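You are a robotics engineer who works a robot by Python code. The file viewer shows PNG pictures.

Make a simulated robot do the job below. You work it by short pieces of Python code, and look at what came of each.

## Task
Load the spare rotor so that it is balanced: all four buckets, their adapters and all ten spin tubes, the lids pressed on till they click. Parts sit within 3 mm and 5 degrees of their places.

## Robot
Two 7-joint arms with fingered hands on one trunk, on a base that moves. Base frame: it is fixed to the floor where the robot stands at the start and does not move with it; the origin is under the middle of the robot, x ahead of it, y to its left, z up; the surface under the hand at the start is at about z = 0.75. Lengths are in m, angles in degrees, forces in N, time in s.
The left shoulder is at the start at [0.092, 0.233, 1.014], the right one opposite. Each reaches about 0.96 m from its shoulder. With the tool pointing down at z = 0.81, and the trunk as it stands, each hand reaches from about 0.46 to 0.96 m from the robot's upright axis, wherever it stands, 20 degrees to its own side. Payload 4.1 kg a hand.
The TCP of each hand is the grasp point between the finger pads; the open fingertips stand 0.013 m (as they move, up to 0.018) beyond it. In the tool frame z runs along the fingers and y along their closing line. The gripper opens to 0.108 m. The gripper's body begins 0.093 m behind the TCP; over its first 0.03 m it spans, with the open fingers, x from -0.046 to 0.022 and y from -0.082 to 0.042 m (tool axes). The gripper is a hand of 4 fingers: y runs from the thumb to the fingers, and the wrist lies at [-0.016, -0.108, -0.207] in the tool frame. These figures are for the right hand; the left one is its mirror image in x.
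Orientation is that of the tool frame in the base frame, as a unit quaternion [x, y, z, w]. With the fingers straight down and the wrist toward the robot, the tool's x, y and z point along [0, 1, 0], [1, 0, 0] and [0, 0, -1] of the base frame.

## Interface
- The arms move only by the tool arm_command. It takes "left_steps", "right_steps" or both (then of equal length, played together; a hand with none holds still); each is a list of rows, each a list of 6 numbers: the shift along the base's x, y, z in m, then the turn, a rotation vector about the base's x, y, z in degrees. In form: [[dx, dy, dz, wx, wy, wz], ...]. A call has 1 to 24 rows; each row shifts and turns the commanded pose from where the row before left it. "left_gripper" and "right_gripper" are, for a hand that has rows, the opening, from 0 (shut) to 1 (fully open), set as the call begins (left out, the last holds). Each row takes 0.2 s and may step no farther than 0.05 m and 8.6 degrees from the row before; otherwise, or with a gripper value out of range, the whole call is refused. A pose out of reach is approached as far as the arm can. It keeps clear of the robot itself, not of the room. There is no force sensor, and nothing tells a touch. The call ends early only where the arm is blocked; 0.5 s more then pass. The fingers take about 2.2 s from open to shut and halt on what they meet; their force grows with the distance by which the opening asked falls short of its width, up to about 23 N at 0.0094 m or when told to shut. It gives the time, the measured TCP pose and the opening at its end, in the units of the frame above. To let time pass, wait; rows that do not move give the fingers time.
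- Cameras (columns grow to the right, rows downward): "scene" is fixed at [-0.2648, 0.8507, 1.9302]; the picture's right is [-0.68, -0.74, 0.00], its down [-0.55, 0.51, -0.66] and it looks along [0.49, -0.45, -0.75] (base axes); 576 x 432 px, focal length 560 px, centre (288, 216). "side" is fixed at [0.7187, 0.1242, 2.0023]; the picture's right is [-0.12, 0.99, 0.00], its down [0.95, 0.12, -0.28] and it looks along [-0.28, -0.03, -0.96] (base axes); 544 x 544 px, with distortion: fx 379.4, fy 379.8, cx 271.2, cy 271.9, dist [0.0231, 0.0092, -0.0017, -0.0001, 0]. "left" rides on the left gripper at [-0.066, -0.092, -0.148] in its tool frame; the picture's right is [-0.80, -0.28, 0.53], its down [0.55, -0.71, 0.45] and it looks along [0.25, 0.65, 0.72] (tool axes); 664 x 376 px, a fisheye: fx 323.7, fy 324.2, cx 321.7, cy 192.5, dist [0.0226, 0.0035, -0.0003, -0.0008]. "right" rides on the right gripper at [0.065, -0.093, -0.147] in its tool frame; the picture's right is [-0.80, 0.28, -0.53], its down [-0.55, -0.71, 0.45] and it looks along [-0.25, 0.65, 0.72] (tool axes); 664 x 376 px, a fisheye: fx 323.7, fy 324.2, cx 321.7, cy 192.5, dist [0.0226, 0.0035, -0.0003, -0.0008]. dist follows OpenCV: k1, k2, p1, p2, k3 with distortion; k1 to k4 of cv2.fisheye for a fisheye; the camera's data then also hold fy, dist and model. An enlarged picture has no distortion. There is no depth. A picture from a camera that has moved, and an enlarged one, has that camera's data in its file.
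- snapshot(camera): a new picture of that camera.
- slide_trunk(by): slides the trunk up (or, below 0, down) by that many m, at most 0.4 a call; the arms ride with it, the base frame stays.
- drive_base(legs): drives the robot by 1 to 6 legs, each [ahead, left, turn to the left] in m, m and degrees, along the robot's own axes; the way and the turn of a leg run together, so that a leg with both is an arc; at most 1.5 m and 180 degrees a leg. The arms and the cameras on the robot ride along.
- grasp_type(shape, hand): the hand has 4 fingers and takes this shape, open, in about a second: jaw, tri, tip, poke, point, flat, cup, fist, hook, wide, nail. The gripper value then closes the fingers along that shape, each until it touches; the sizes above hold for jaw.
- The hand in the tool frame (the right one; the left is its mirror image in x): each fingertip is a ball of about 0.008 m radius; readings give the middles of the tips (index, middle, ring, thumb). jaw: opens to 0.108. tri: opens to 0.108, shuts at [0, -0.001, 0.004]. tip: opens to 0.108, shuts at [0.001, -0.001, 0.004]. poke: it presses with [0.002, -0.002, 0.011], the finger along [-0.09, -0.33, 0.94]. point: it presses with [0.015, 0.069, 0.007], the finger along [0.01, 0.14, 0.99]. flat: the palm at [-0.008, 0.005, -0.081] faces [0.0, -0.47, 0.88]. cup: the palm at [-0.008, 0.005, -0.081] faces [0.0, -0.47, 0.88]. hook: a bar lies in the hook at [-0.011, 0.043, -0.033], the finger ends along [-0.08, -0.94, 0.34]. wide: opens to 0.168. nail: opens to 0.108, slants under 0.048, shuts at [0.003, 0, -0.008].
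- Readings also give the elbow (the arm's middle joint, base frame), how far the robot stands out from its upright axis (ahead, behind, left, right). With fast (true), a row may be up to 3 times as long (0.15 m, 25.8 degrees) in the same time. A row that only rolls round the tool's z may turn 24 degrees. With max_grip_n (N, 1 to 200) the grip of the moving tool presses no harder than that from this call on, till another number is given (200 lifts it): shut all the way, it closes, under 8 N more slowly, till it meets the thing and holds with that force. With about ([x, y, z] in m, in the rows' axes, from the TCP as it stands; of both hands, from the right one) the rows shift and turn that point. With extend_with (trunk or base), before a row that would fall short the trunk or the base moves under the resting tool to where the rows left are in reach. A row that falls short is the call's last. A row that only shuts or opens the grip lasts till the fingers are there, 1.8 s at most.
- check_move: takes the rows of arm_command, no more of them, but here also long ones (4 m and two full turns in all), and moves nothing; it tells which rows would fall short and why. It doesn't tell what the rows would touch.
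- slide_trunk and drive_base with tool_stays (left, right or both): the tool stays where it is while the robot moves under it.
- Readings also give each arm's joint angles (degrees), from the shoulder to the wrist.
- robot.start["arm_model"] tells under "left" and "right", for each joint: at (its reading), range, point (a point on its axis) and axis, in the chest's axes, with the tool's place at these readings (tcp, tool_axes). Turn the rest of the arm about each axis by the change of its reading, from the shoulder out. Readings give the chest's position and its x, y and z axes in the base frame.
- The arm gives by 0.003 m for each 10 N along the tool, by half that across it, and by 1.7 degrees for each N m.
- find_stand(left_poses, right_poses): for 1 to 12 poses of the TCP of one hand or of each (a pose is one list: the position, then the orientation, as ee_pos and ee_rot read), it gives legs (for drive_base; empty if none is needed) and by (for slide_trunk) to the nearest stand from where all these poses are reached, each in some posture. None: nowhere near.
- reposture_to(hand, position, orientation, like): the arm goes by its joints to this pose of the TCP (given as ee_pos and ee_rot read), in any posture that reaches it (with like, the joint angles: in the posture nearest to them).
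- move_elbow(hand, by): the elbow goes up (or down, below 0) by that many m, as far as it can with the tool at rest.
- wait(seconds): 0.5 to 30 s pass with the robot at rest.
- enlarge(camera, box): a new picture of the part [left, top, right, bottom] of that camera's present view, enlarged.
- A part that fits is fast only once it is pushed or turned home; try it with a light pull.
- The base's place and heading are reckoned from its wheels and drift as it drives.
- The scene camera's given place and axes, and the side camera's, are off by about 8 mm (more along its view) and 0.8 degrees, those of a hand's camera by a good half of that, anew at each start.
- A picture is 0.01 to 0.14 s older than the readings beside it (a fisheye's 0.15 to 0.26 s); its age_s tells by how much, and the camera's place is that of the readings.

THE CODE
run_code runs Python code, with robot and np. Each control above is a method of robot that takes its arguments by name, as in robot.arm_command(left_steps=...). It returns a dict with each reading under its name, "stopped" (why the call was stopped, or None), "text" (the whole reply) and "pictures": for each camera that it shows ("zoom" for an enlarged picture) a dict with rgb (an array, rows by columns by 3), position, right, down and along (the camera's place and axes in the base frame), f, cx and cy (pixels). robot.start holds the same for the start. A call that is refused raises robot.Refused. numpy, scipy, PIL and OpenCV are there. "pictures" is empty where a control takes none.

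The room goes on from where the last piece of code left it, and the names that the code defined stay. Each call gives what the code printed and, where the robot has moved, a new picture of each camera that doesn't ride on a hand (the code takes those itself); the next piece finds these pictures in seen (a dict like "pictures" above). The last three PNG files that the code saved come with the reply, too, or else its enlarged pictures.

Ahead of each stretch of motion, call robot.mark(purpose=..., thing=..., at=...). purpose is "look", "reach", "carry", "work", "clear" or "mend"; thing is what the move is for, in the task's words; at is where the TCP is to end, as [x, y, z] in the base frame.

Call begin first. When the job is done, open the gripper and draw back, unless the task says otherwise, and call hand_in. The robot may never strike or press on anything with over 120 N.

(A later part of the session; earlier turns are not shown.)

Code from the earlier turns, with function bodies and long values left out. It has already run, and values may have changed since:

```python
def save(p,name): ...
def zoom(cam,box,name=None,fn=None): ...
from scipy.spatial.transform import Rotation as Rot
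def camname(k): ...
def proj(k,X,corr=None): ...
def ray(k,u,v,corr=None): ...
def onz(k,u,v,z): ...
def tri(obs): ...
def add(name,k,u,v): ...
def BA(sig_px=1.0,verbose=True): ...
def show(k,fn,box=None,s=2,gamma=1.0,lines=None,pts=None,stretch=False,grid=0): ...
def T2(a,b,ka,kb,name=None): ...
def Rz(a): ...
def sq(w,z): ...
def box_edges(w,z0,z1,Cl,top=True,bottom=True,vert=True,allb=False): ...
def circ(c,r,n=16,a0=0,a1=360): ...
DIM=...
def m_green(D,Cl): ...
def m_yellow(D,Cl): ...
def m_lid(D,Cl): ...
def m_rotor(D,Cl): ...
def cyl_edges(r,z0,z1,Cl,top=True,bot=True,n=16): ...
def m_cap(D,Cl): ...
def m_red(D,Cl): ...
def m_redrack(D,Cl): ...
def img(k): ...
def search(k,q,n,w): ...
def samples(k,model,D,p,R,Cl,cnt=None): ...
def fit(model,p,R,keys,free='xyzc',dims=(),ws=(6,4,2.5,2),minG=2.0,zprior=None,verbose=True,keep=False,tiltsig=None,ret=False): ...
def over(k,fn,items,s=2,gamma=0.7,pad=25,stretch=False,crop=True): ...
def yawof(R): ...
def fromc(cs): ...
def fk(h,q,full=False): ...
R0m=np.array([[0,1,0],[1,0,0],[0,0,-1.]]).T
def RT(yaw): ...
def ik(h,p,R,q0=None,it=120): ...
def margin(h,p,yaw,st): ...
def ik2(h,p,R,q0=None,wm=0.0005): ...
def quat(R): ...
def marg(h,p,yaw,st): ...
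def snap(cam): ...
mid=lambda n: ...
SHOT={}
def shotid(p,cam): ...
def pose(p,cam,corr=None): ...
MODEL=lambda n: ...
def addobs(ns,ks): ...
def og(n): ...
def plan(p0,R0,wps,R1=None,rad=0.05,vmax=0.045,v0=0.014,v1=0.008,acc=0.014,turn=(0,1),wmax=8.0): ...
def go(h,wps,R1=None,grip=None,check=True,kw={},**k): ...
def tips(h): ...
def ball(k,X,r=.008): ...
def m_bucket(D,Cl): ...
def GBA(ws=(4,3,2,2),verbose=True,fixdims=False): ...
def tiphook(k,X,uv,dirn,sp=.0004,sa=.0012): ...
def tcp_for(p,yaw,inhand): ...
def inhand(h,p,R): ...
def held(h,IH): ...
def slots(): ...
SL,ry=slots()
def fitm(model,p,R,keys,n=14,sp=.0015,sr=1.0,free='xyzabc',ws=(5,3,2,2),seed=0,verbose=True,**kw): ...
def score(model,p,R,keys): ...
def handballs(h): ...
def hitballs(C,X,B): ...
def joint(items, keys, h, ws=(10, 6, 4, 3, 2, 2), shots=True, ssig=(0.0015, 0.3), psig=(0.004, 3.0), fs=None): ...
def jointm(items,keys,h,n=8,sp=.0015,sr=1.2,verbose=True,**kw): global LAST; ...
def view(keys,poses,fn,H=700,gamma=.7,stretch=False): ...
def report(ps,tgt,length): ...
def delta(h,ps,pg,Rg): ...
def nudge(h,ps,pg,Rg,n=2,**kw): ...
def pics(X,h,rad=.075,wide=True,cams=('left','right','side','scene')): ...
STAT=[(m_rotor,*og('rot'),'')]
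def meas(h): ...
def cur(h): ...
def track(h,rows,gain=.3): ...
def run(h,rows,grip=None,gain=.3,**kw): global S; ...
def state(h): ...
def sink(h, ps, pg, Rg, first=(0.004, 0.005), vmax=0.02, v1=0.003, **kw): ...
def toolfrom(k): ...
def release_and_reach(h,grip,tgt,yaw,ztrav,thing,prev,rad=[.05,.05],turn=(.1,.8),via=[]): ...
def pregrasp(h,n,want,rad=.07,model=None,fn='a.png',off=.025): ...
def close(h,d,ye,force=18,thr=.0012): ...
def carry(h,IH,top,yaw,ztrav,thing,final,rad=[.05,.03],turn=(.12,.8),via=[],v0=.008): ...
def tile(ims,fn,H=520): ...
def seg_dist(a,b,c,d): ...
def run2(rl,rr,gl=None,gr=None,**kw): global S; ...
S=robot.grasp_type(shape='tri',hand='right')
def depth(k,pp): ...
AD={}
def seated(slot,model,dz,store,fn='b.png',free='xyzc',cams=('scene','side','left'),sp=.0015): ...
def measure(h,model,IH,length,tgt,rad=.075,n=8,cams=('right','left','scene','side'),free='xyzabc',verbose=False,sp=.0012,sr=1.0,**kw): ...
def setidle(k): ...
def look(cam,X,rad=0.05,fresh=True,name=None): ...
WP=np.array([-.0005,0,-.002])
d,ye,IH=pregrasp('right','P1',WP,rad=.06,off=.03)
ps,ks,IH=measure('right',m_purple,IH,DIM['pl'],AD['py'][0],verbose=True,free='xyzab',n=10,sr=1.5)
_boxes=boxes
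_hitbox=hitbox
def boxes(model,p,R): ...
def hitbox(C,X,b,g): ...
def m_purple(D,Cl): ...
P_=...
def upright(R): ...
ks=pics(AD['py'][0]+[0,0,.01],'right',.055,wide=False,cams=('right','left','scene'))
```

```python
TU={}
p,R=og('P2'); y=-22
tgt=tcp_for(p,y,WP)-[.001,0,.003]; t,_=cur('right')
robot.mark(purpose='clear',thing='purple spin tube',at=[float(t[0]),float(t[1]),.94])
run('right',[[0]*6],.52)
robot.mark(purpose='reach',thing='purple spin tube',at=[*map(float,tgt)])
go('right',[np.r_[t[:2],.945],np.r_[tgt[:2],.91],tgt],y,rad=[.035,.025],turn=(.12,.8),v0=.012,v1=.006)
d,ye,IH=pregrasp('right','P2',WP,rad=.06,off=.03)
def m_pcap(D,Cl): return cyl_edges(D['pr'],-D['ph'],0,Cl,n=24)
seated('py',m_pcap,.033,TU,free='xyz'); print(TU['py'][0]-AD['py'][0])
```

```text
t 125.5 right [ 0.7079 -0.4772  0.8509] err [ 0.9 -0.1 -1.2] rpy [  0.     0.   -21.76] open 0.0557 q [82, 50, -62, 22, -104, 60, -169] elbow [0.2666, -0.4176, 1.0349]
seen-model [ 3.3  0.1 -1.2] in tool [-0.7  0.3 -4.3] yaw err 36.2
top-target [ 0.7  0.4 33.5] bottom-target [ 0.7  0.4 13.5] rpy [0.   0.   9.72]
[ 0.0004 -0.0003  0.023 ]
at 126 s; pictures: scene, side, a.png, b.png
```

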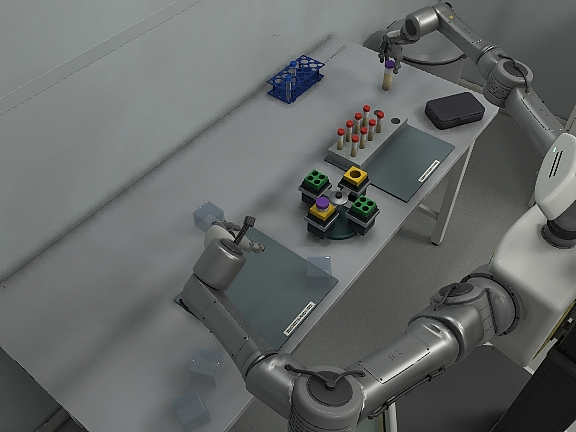

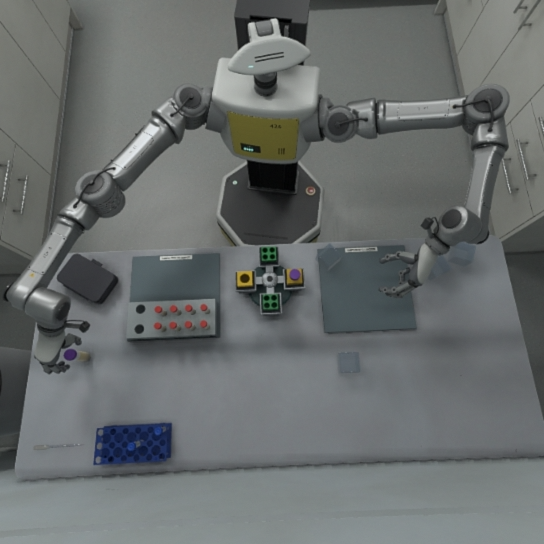

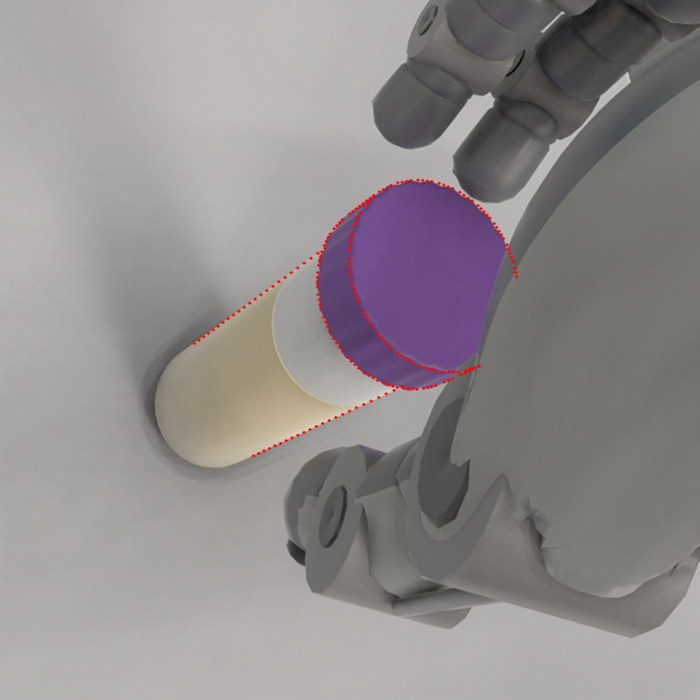

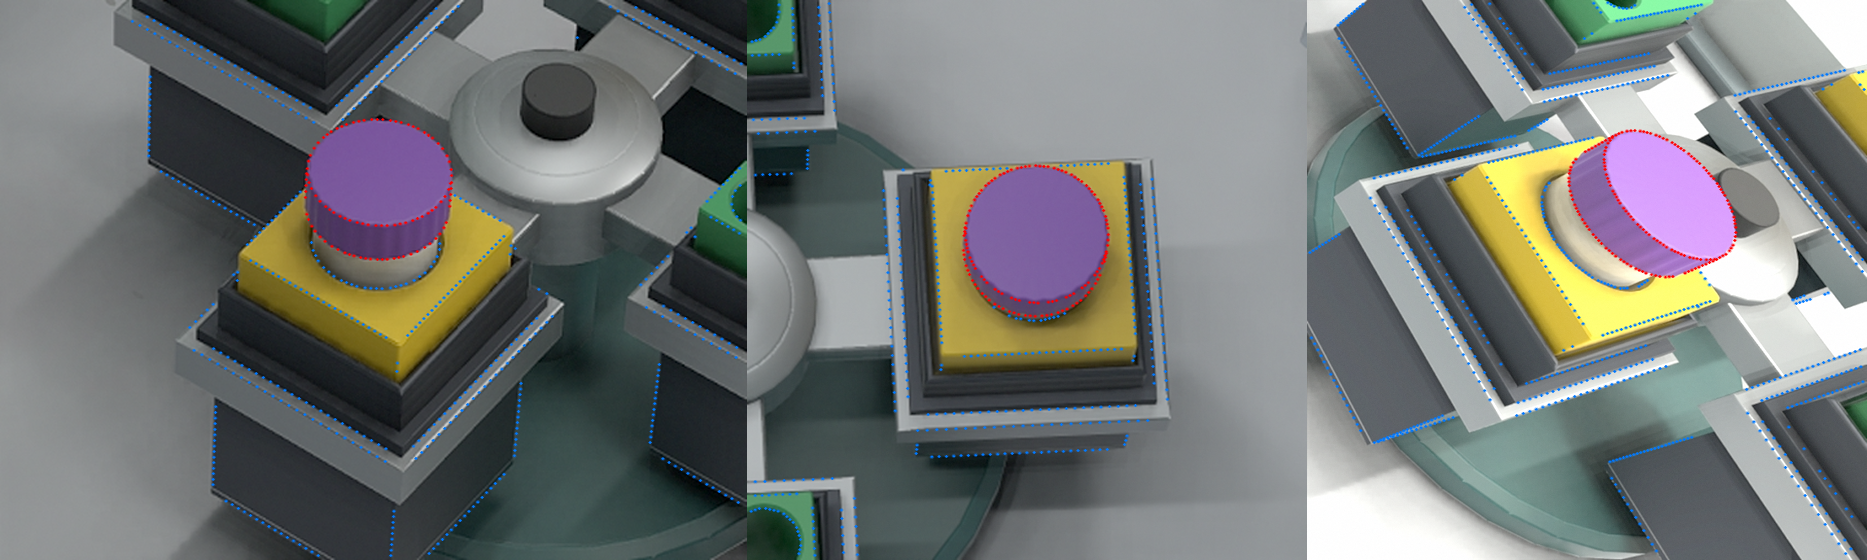

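```python
close('right',d*[.8,.8,.7],0,force=12)
IH=(np.array([0,-.003,-.003]),R0m.T)
t,_=cur('right'); hov=tcp_for(AD['my'][0]+[-.002,.001,DIM['pl']+.004],0,IH[0])
robot.mark(purpose='carry',thing='purple spin tube',at=[*map(float,tcp_for(AD['my'][0]+[0,0,.023],0,IH[0]))])
go('right',[t+[0,0,.05],np.array([.635,-.36,1.0]),np.r_[hov[:2],1.0],hov],0,rad=[.035,.06,.02],turn=(.25,.85),v0=.008,v1=.005)
ps,ks,IH=measure('right',m_purple,IH,DIM['pl'],AD['my'][0],free='xyzab',n=10,sr=1.5)
view(ks[:3],ps,'a.png')
```

```text
t 126.9 right [ 0.7082 -0.4767  0.8537] err [0.6 0.6 0.4] rpy [  0.     0.   -21.76] open 0.0253 q [82, 50, -62, 22, -104, 60, -168] elbow [0.2667, -0.4177, 1.0377]
t 131.6 right [ 0.4177 -0.0005  0.9716] err [-0.7 -1.   1. ] rpy [ 0.    0.   -0.16] open 0.0243 q [101, 44, -63, 100, -107, 94, -104] elbow [0.281, -0.3484, 1.1401]
top-target [ -2.2  -1.3 110.5] bottom-target [ 1.2 -0.4  7.9] rpy [ 0.54 -1.9  -0.36]
  in hand [ 0.8 -4.6 -3.5] true-cmd [ 1.6 -2.8  3. ]
at 132 s; pictures: scene, side, a.png
```

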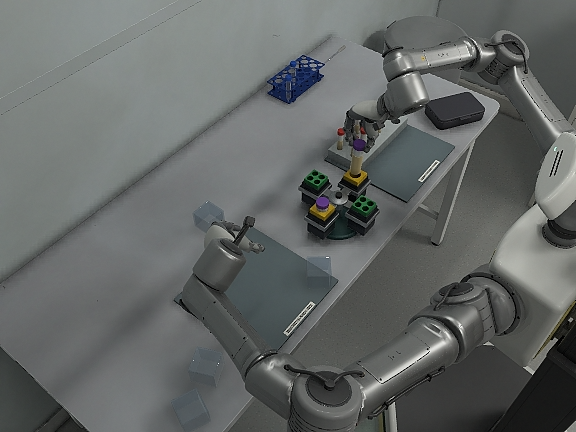

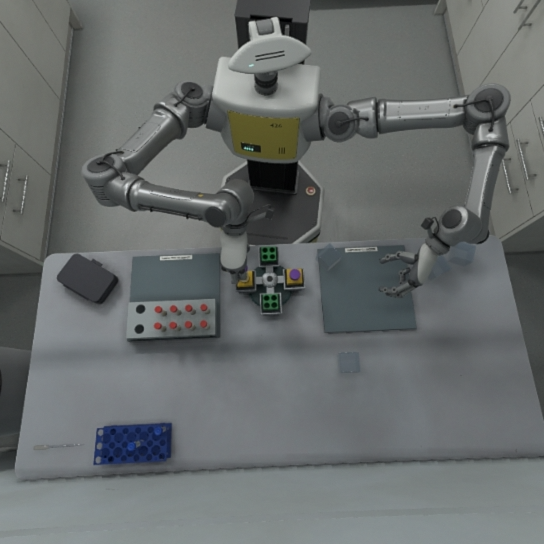

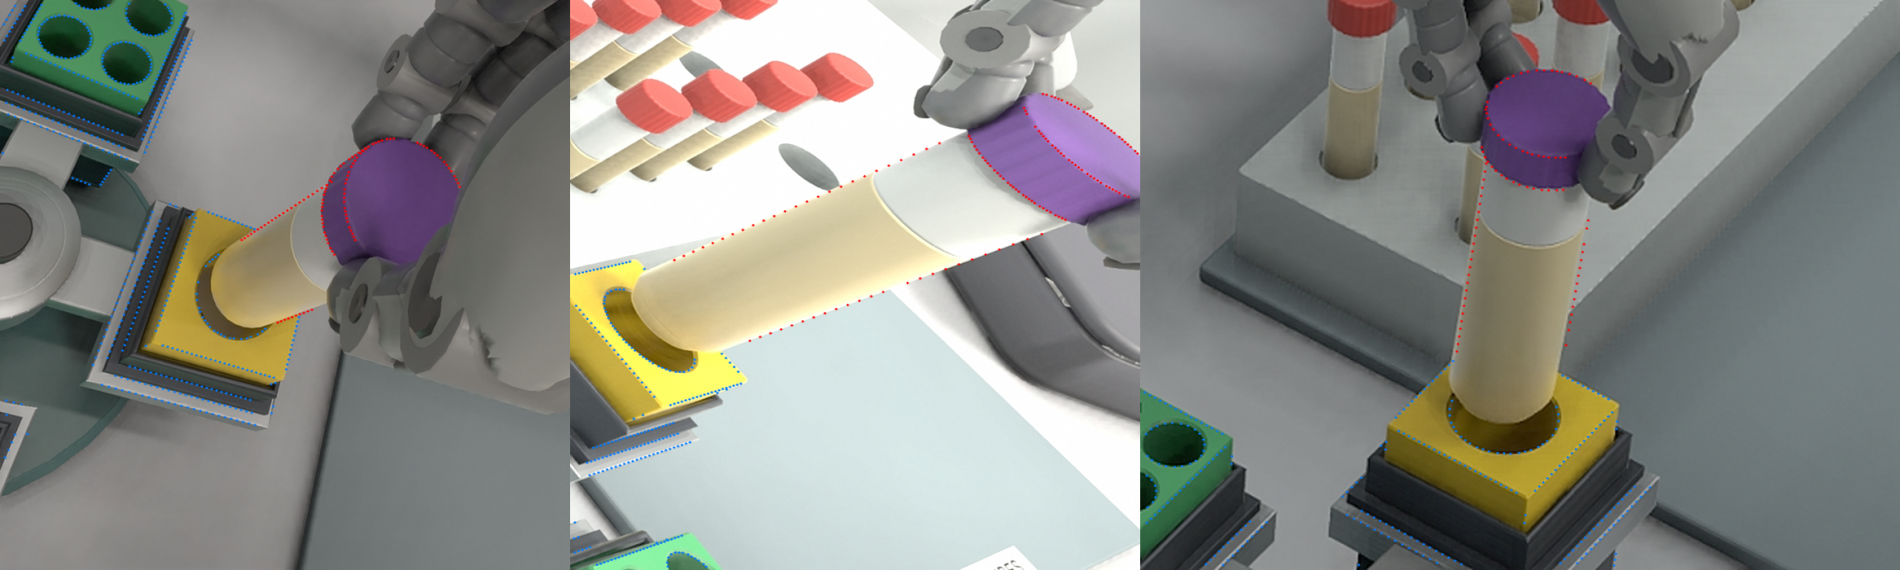

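```python
def subsets(model,pp,ks,tgt,length,h='right',free='xyzab'):
    out=[]
    for cs in [('right','scene','side'),('left','scene','side'),('right','left')]:
        kk=[k for k in ks if camname(k) in cs]; s0={s:v.copy() for s,v in SHOT.items()}
        P_=jointm([(model,*pp,free)]+STAT,kk,h,n=5,verbose=False,sp=.001,sr=.8); print(cs,end=' '); report(P_[0],tgt,length); out.append(P_[0])
        for s in s0: SHOT[s][:]=s0[s]
    return out
alt=subsets(m_purple,ps[0],ks,AD['my'][0],DIM['pl'])
```

```text
('right', 'scene', 'side') top-target [ -1.8  -1.2 110.6] bottom-target [ 2.1 -0.   8.1] rpy [ 0.69 -2.12 -0.37]
('left', 'scene', 'side') top-target [ -2.3  -1.3 110.5] bottom-target [ 1.2 -0.4  8. ] rpy [ 0.54 -1.93 -0.36]
('right', 'left') top-target [ -2.4  -1.1 110.5] bottom-target [ 1.2 -0.2  8. ] rpy [ 0.52 -2.   -0.36]
at 132 s; pictures: none, as the robot has not moved
```

```python
def meanpose(L): return np.mean([p for p,_ in L],0),Rot.from_matrix([R for _,R in L]).mean().as_matrix()
pm=meanpose(alt)
sink('right',pm,AD['my'][0]+[0,0,.0238],upright(pm[1]),first=(.002,.002,.004,.005))
ks=pics(AD['my'][0]+[0,0,.01],'right',.055,wide=False,cams=('right','left','scene'))
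tile([show(k,None,s=1,gamma=.7) for k in ks],'a.png')
```

```text
t 134.1 right [0.4195 0.0003 0.8856] err [-0.6 -1.1  1.5] rpy [-0.49  1.78 -0.17] open 0.0232 q [95, 42, -68, 103, -112, 90, -100] elbow [0.2889, -0.3478, 1.0951]
at 134 s; pictures: scene, side, a.png
```

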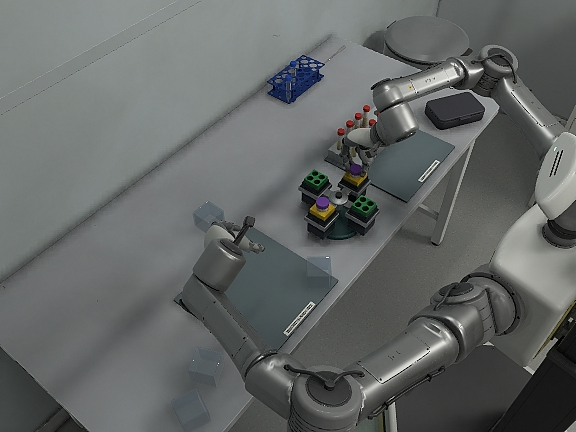

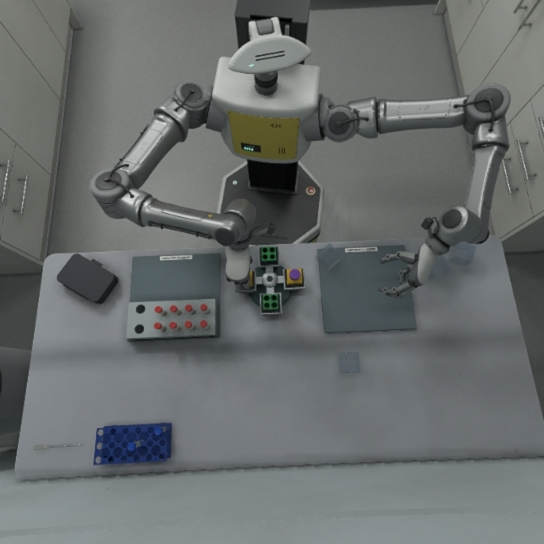

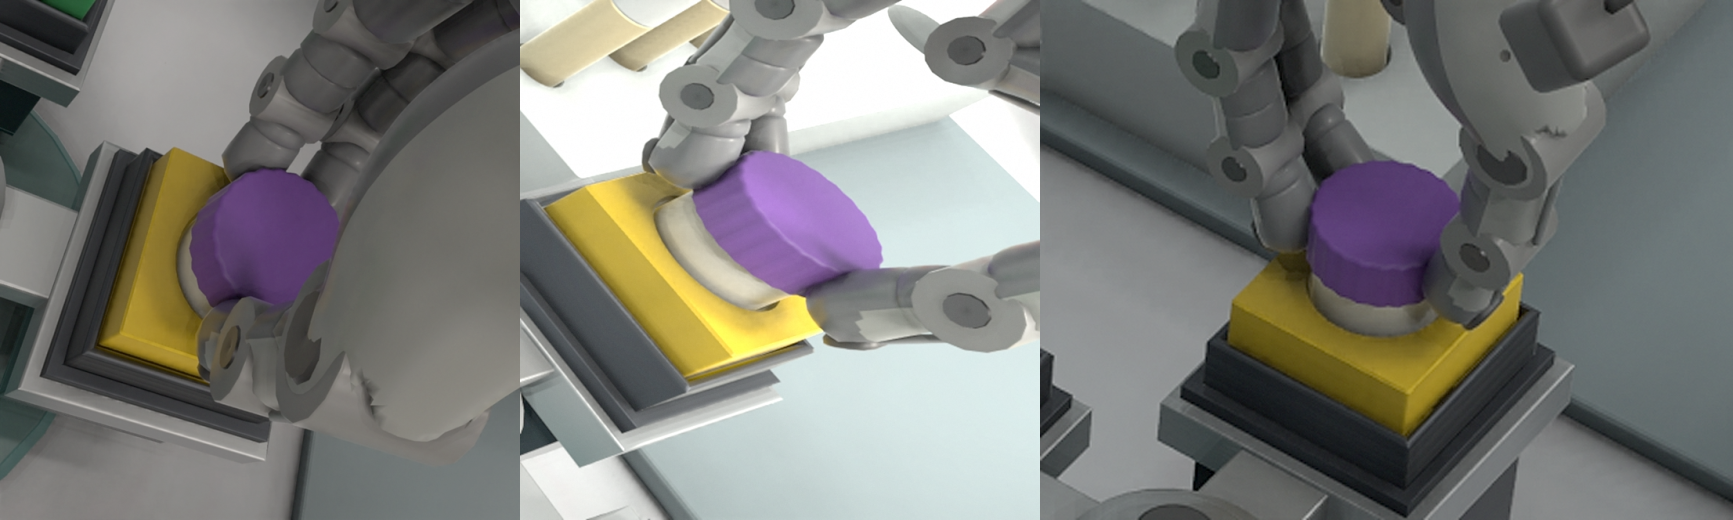

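```python
WR=np.array([-.0005,0,-.0012])
def reach_red(n,prev,yaw=5,grip_rel=None,ztrav=.93,bias=np.array([-.001,.001,-.002])):
    p,R=og(n); tgt=tcp_for(p,yaw,WR)+bias; t,_=cur('right')
    robot.mark(purpose='clear',thing=prev,at=[float(t[0]),float(t[1]),float(ztrav)])
    run('right',[[0]*6],grip_rel or .31)
    robot.mark(purpose='reach',thing='red spin tube',at=[*map(float,tgt)])
    if grip_rel:
        rows=plan(*cur('right'),[np.r_[t[:2],ztrav],np.r_[tgt[:2],ztrav],tgt],RT(yaw),rad=[.025,.03],turn=(.15,.8),v0=.012,v1=.005)
        run('right',rows[:2]); run('right',rows[2:],.31); state('right')
    else: go('right',[np.r_[t[:2],ztrav],np.r_[tgt[:2],ztrav],tgt],yaw,rad=[.02,.03],turn=(.15,.8),v0=.012,v1=.005)
    return pregrasp('right',n,WR,rad=.05,off=.025)
d,ye,IH=reach_red('R4','purple spin tube',grip_rel=.42)
seated('my',m_pcap,.033,TU,free='xyz'); print(TU['my'][0]-AD['my'][0])
```

```text
t 138.0 right [ 0.5206 -0.1106  0.8622] err [-0.1 -0.6  0.6] rpy [0.17 0.16 4.78] open 0.0346 q [86, 54, -67, 94, -113, 74, -124] elbow [0.2576, -0.4331, 1.0619]
seen-model [ 0.5 -0.4 -2.2] in tool [-0.1  0.2  0.2] yaw err -8.0
top-target [ 0.5  0.  33.5] bottom-target [ 0.5  0.  13.5] rpy [0.  0.  9.6]
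[ 0.0003 -0.0003  0.023 ]
at 138 s; pictures: scene, side, a.png, b.png
```

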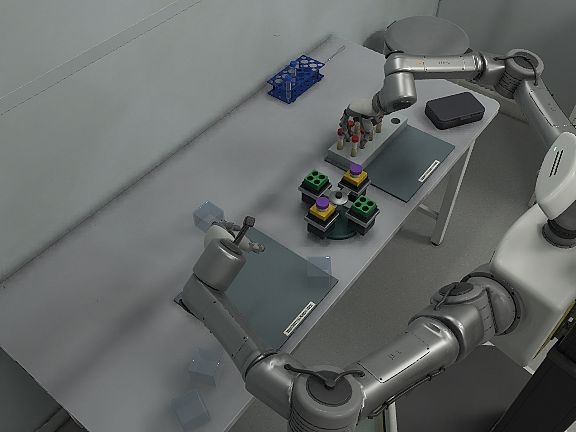

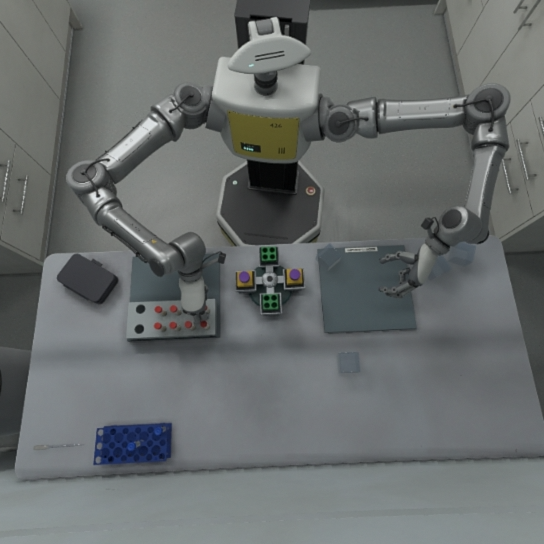

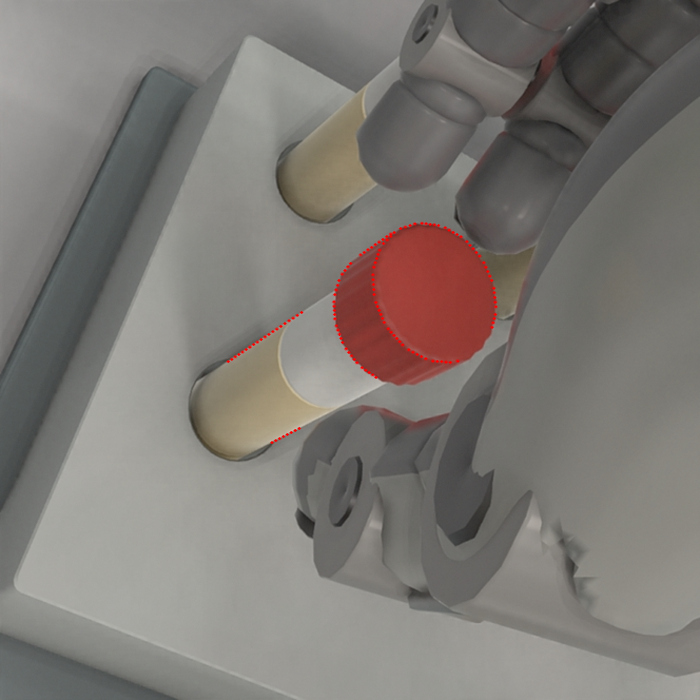

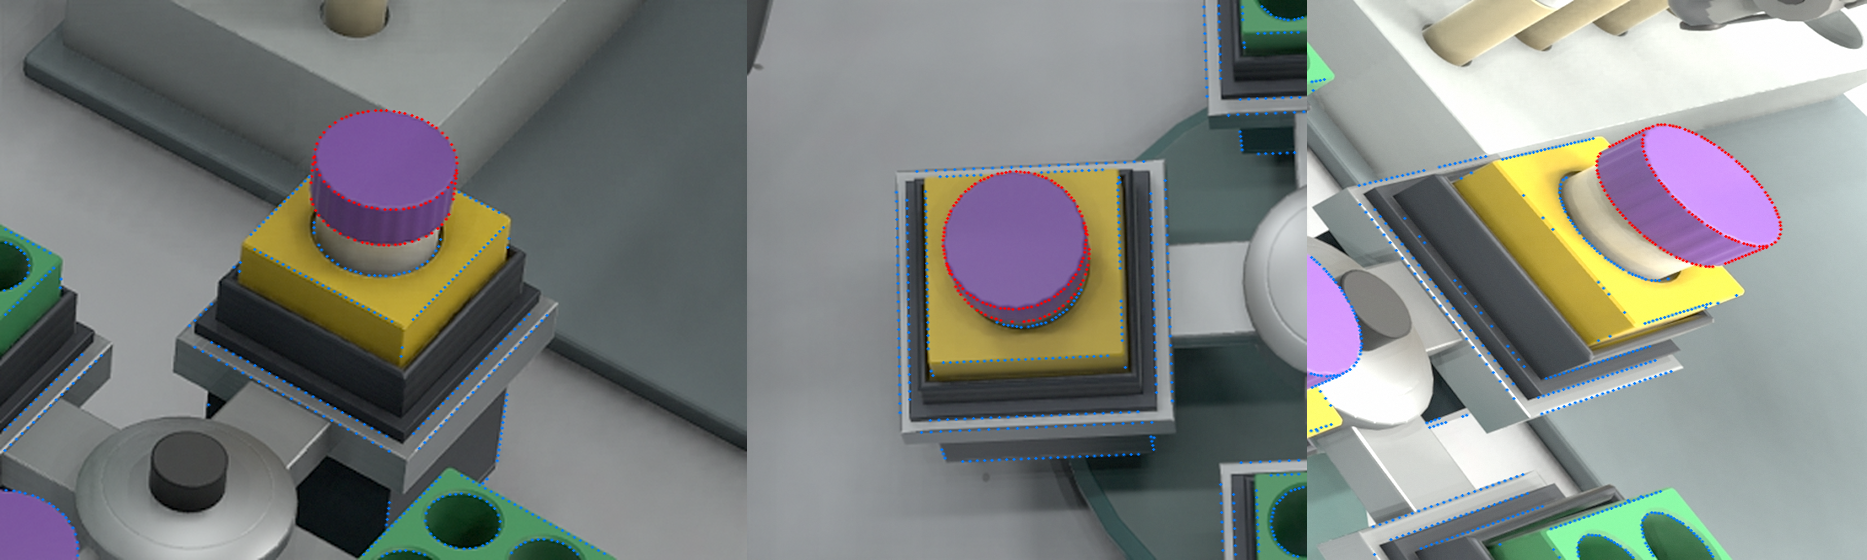

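```python
close('right',d*[0,0,1],0,force=8,thr=.002); print(S['right_fingertips'])
def gripcheck(n,fn='a.png'):
    p,R=og(n); k=look('right',p-[0,0,.025],.05); k2=look('scene',p-[0,0,.025],.05)
    ps=jointm([(m_redrack,p,np.eye(3),'xyzab')],[k],'right',n=6,shots=False,verbose=False,psig=(.002,2.))
    t,Rt=toolfrom(k); IH=(Rt.T@(ps[0][0]-t),Rt.T@ps[0][1]); print('in hand',(IH[0]*1000).round(1),Rot.from_matrix(ps[0][1]).as_euler('xyz',degrees=True).round(1))
    if fn: view([k,k2],ps,fn)
    return IH
IH=gripcheck('R4')
```

```text
t 139.5 right [ 0.5218 -0.111   0.8623] err [ 1.1 -0.8  0.5] rpy [0.17 0.16 4.78] open 0.0146 q [86, 54, -67, 93, -113, 74, -124] elbow [0.2577, -0.4331, 1.0653]
[[0.0106, 0.0085, 0.0053], [-0.0085, 0.0136, 0.0046], [-0.0273, -0.0063, -0.0601], [-0.001, -0.0197, 0.0031]]
in hand [ 0.3 -4.6 -0.1] [ 0.4 -2.7  0. ]
at 140 s; pictures: scene, side, a.png
```

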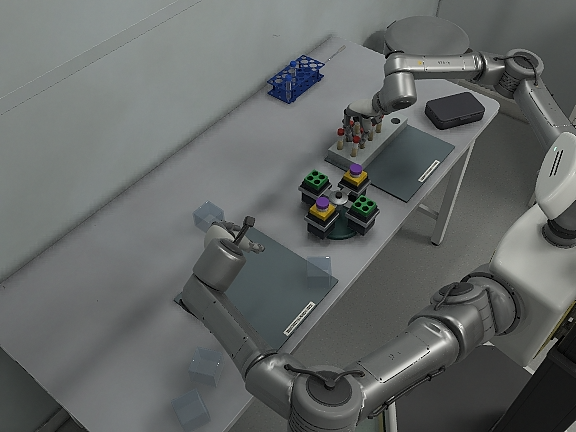

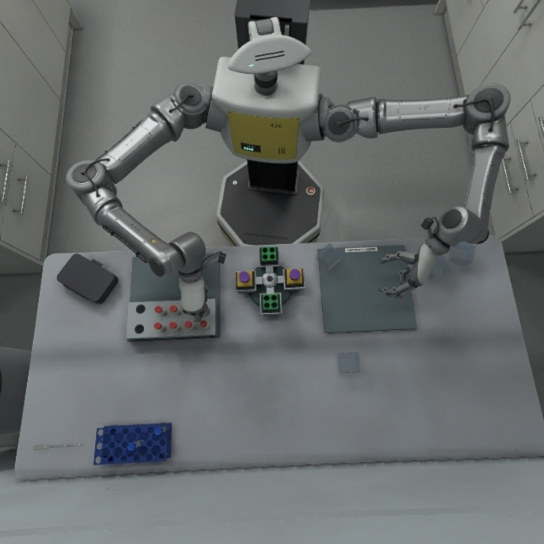

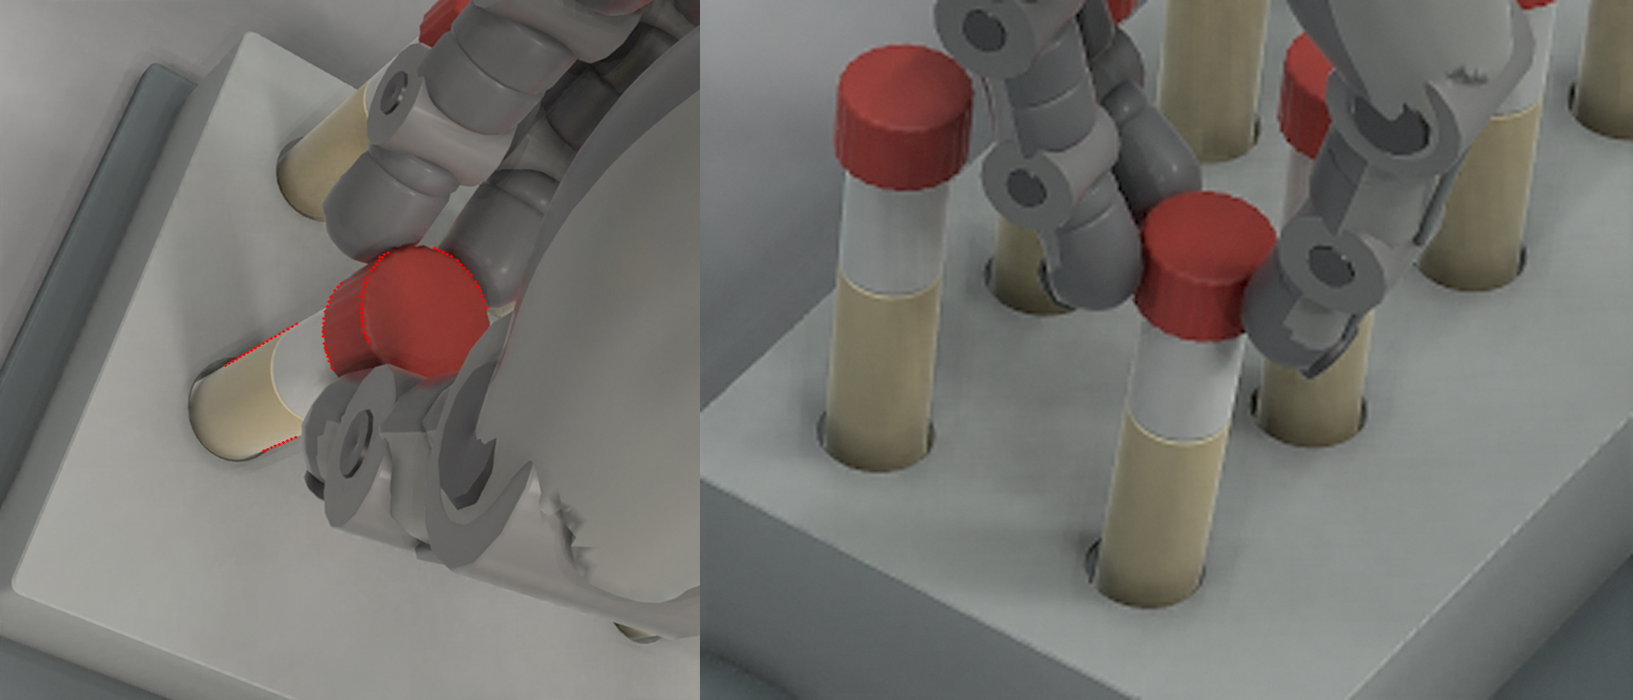

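```python
DIM['tl']=.102
def m_red(D,Cl): return cyl_edges(D['cr'],-D['ch'],0,Cl,n=20)+cyl_edges(D['tr'],-D['tl']+.007,-.014,Cl,False,False)
def hole(slot,sx,sy): p,R=AD[slot]; return p+R@np.array([sx,sy,0])*DIM['hp']/2
def carry_tube(IH,H,yaw,ztrav,clear=.005,bias=np.array([-.002,.002,-.001]),rad=[.06,.015],k=1.0):
    t,_=cur('right'); Rt=RT(yaw); z=(Rt@IH[1])[:,2]; Rt=Rot.from_rotvec(k*np.cross(z,[0,0,1])).as_matrix()@Rt
    hov=H+[0,0,DIM['tl']+clear]-Rt@IH[0]+bias
    robot.mark(purpose='carry',thing='red spin tube',at=[*map(float,H+[0,0,.023]-Rt@IH[0])])
    go('right',[np.r_[t[:2],ztrav],np.r_[hov[:2],ztrav],hov],Rt,rad=rad,turn=(.25,.85),v0=.006,v1=.005,acc=.012)
H=hole('px',1,-1)
carry_tube(IH,H,ry,1.0,clear=.007)
ps,ks,IH=measure('right',m_red,IH,DIM['tl'],H,free='xyzab',n=12,sr=1.5,rad=.068)
view(ks[:2],ps,'a.png'); view(ks[2:4],ps,'b.png',600); print(S['right_fingertips'])
alt=subsets(m_red,ps[0],ks,H,DIM['tl'])
```

```text
t 142.2 right [0.4945 0.0817 0.9727] err [-0.7  1.  -1.7] rpy [-0.21  2.38  9.65] open 0.013 q [103, 32, -66, 75, -106, 84, -124] elbow [0.2955, -0.2692, 1.1345]
top-target [ -0.8   1.5 109.1] bottom-target [-1.   1.1  7.1] rpy [-0.22  0.12  4.98]
  in hand [ 0.4 -4.7 -1.1] true-cmd [ 1.5 -0.9  0.6]
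[[0.0091, 0.0097, 0.0038], [-0.01, 0.0127, 0.0038], [-0.0278, -0.0037, -0.0705], [-0.0011, -0.0187, 0.0034]]
('right', 'scene', 'side') top-target [ -0.7   1.5 109. ] bottom-target [-1.6  1.5  7. ] rpy [0.06 0.5  4.98]
('left', 'scene', 'side') top-target [ -0.8   1.4 109. ] bottom-target [-0.8  0.7  7. ] rpy [-0.41  0.04  4.98]
('right', 'left') top-target [ -0.8   1.6 109.1] bottom-target [-1.   1.2  7.1] rpy [-0.23  0.17  4.98]
at 142 s; pictures: scene, side, a.png, b.png
```

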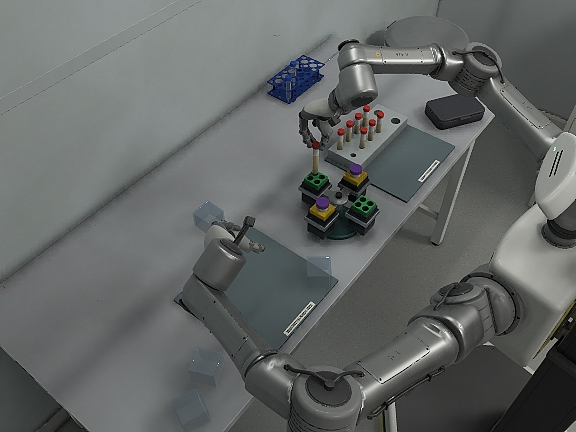

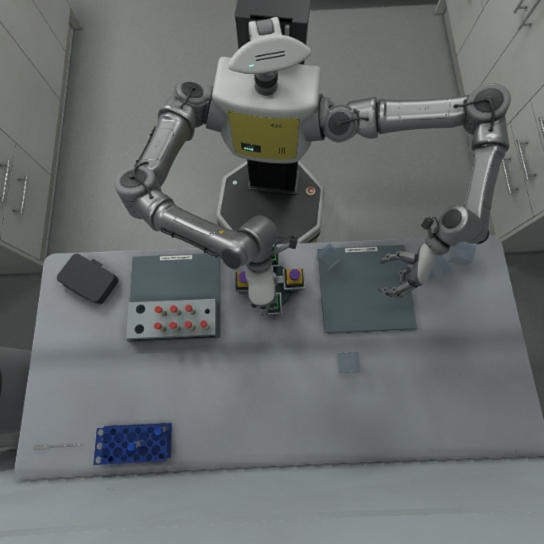

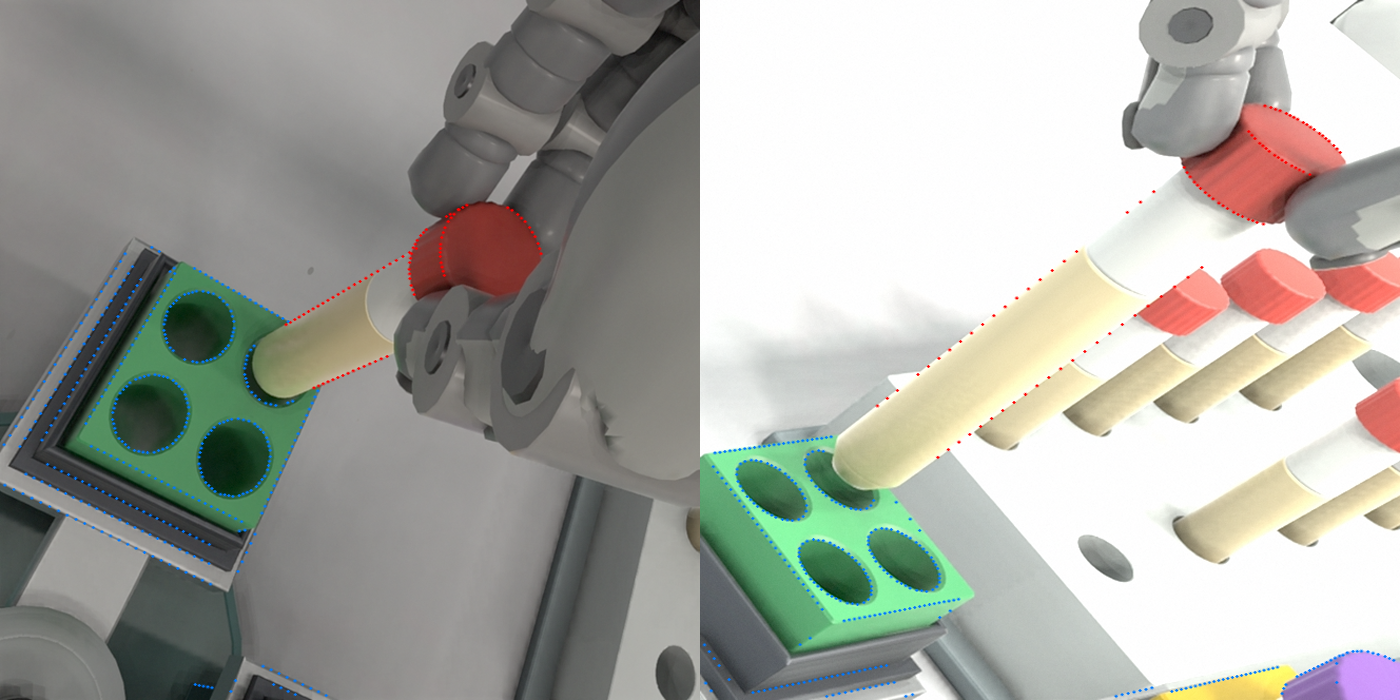

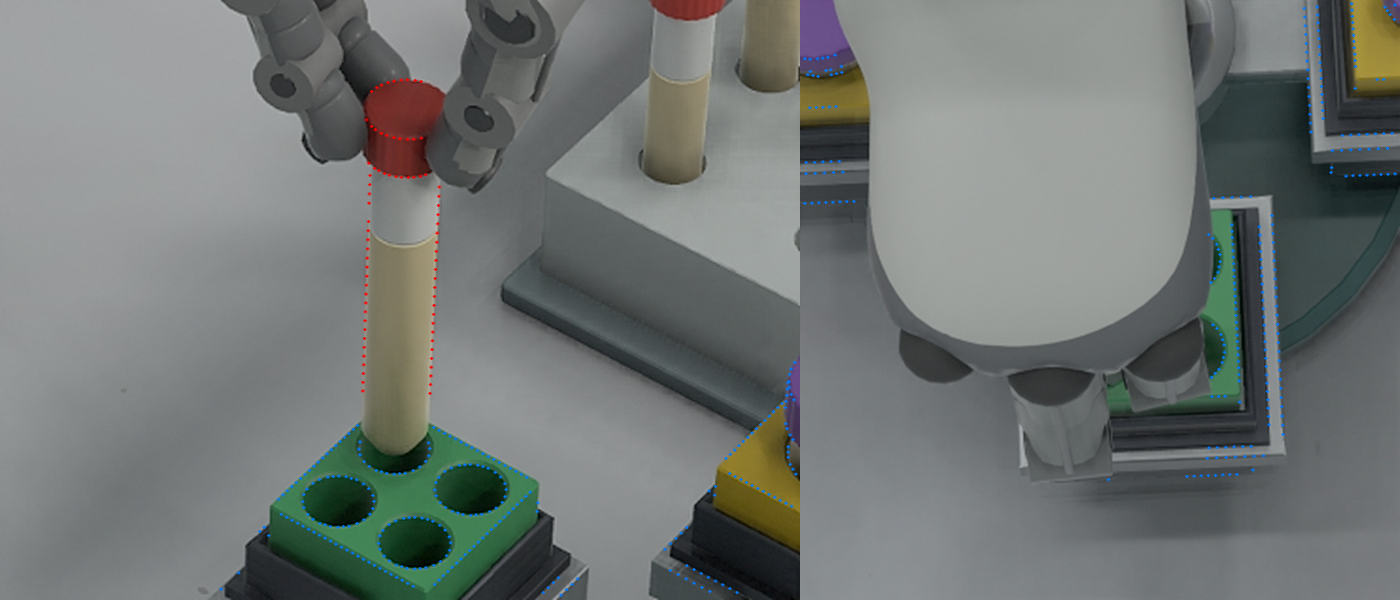

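```python
sink('right',ps[0],H+[0,0,.024],upright(ps[0][1]),first=(.002,.003,.004,.005))
ks=pics(H+[0,0,.01],'right',.045,wide=False,cams=('right','left','scene'))
tile([show(k,None,s=1,gamma=.7) for k in ks],'a.png')
```

```text
t 144.5 right [0.4944 0.0791 0.8895] err [-1.4 -0.4  0.7] rpy [-0.21  2.38  9.65] open 0.0134 q [96, 31, -69, 80, -112, 80, -119] elbow [0.3065, -0.2738, 1.0898]
at 145 s; pictures: scene, side, a.png
```

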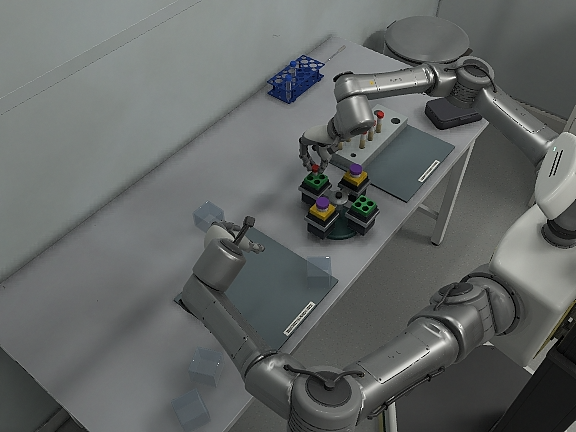

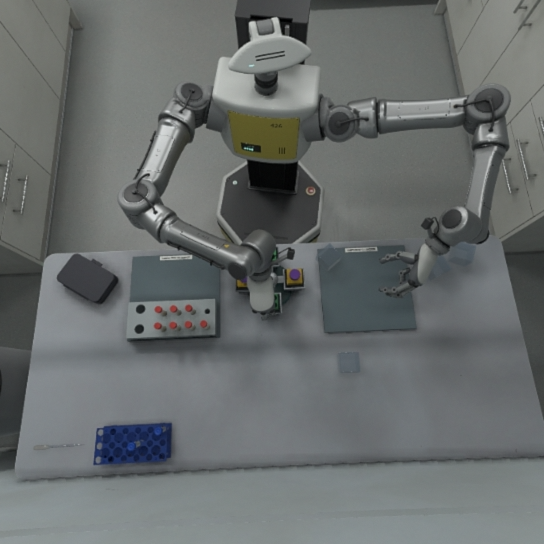

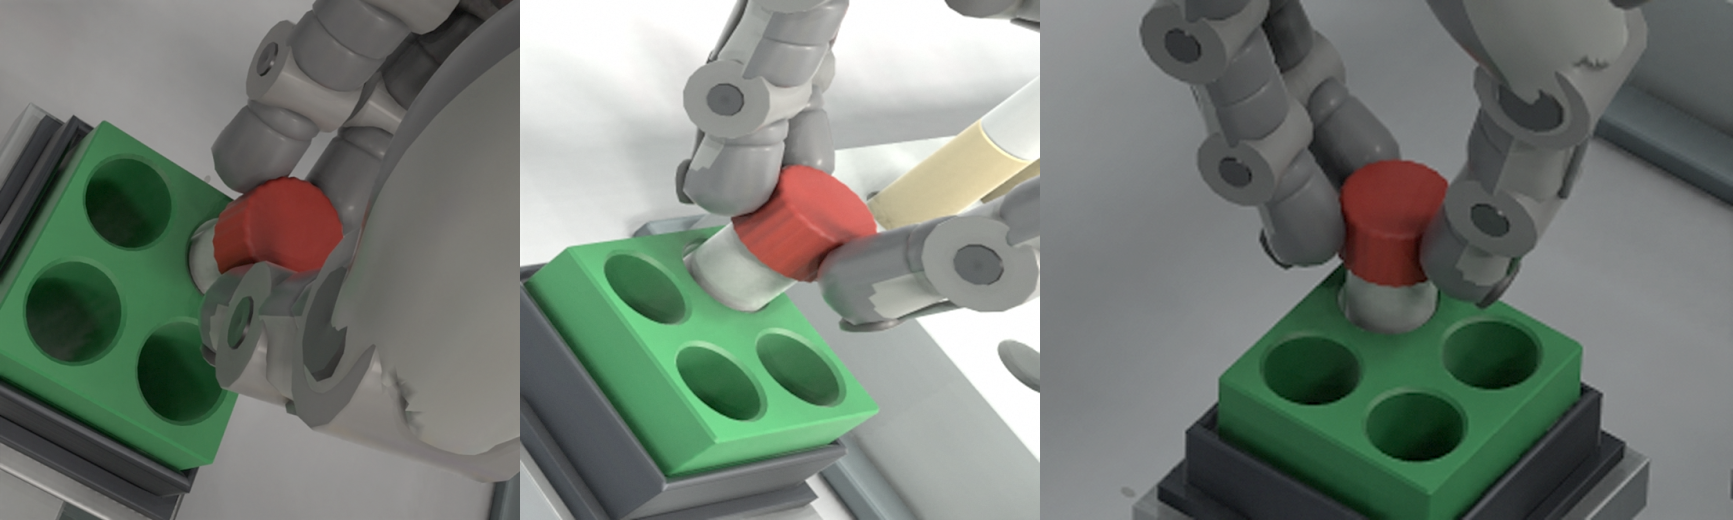

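```python
WR=np.array([-.0005,-.003,-.0012])
RT_={}
def reach_red(n,prev='red spin tube',yaw=6,ztrav=.932,bias=np.array([-.001,.0005,-.003])):
    p,R=og(n); tgt=tcp_for(p,yaw,WR)+bias; t,_=cur('right'); ztrav=max(ztrav,t[2]+.032)
    robot.mark(purpose='clear',thing=prev,at=[float(t[0]),float(t[1]),float(ztrav)])
    run('right',[[0]*6],.33)
    robot.mark(purpose='reach',thing='red spin tube',at=[*map(float,tgt)])
    go('right',[np.r_[t[:2],ztrav],np.r_[tgt[:2],.925],tgt],yaw,rad=[.018,.03],turn=(.15,.8),v0=.012,v1=.005)
    return pregrasp('right',n,WR,rad=.05,off=.025)
def seated_red(slot,sx,sy,fn='b.png'):
    kr=[look(c,SL[slot]+[0,0,.03],.06) for c in ('scene','side','left')]
    i=[j for j,s in enumerate(STAT) if s[0] is m_green and np.linalg.norm(s[1]-AD[slot][0])<.01][0]
    rest=STAT[:i]+STAT[i+1:]
    ps=jointm([(m_cap,hole(slot,sx,sy)+[0,0,.022],np.eye(3),'xyz'),(m_green,*AD[slot],'xyc')]+rest,kr,None,n=6,verbose=False,sp=.001,sr=.3)
    print('adapter moved',((ps[1][0]-AD[slot][0])*1000).round(1),round(yawof(ps[1][1])-yawof(AD[slot][1]),2))
    AD[slot]=ps[1]; STAT[i]=(m_green,*ps[1],''); RT_[slot,sx,sy]=ps[0]; STAT.append((m_cap,*ps[0],''))
    print('cap over hole',((ps[0][0]-hole(slot,sx,sy))*1000).round(1))
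    if fn: view(kr,ps,fn,560)
d,ye,IH=reach_red('R0')
seated_red('px',1,-1)
```

```text
t 148.5 right [ 0.573  -0.1027  0.8605] err [ 0.3 -0.9 -0.3] rpy [-0.07  0.25  6.32] open 0.0353 q [87, 49, -68, 81, -111, 70, -133] elbow [0.2738, -0.4032, 1.0592]
seen-model [ 1.6  0.1 -0.9] in tool [ 0.8 -3.3 -2.3] yaw err -6.9
adapter moved [-0.3 -0.2  0. ] -0.1
cap over hole [ 0.6  0.4 23.2]
at 148 s; pictures: scene, side, a.png, b.png
```

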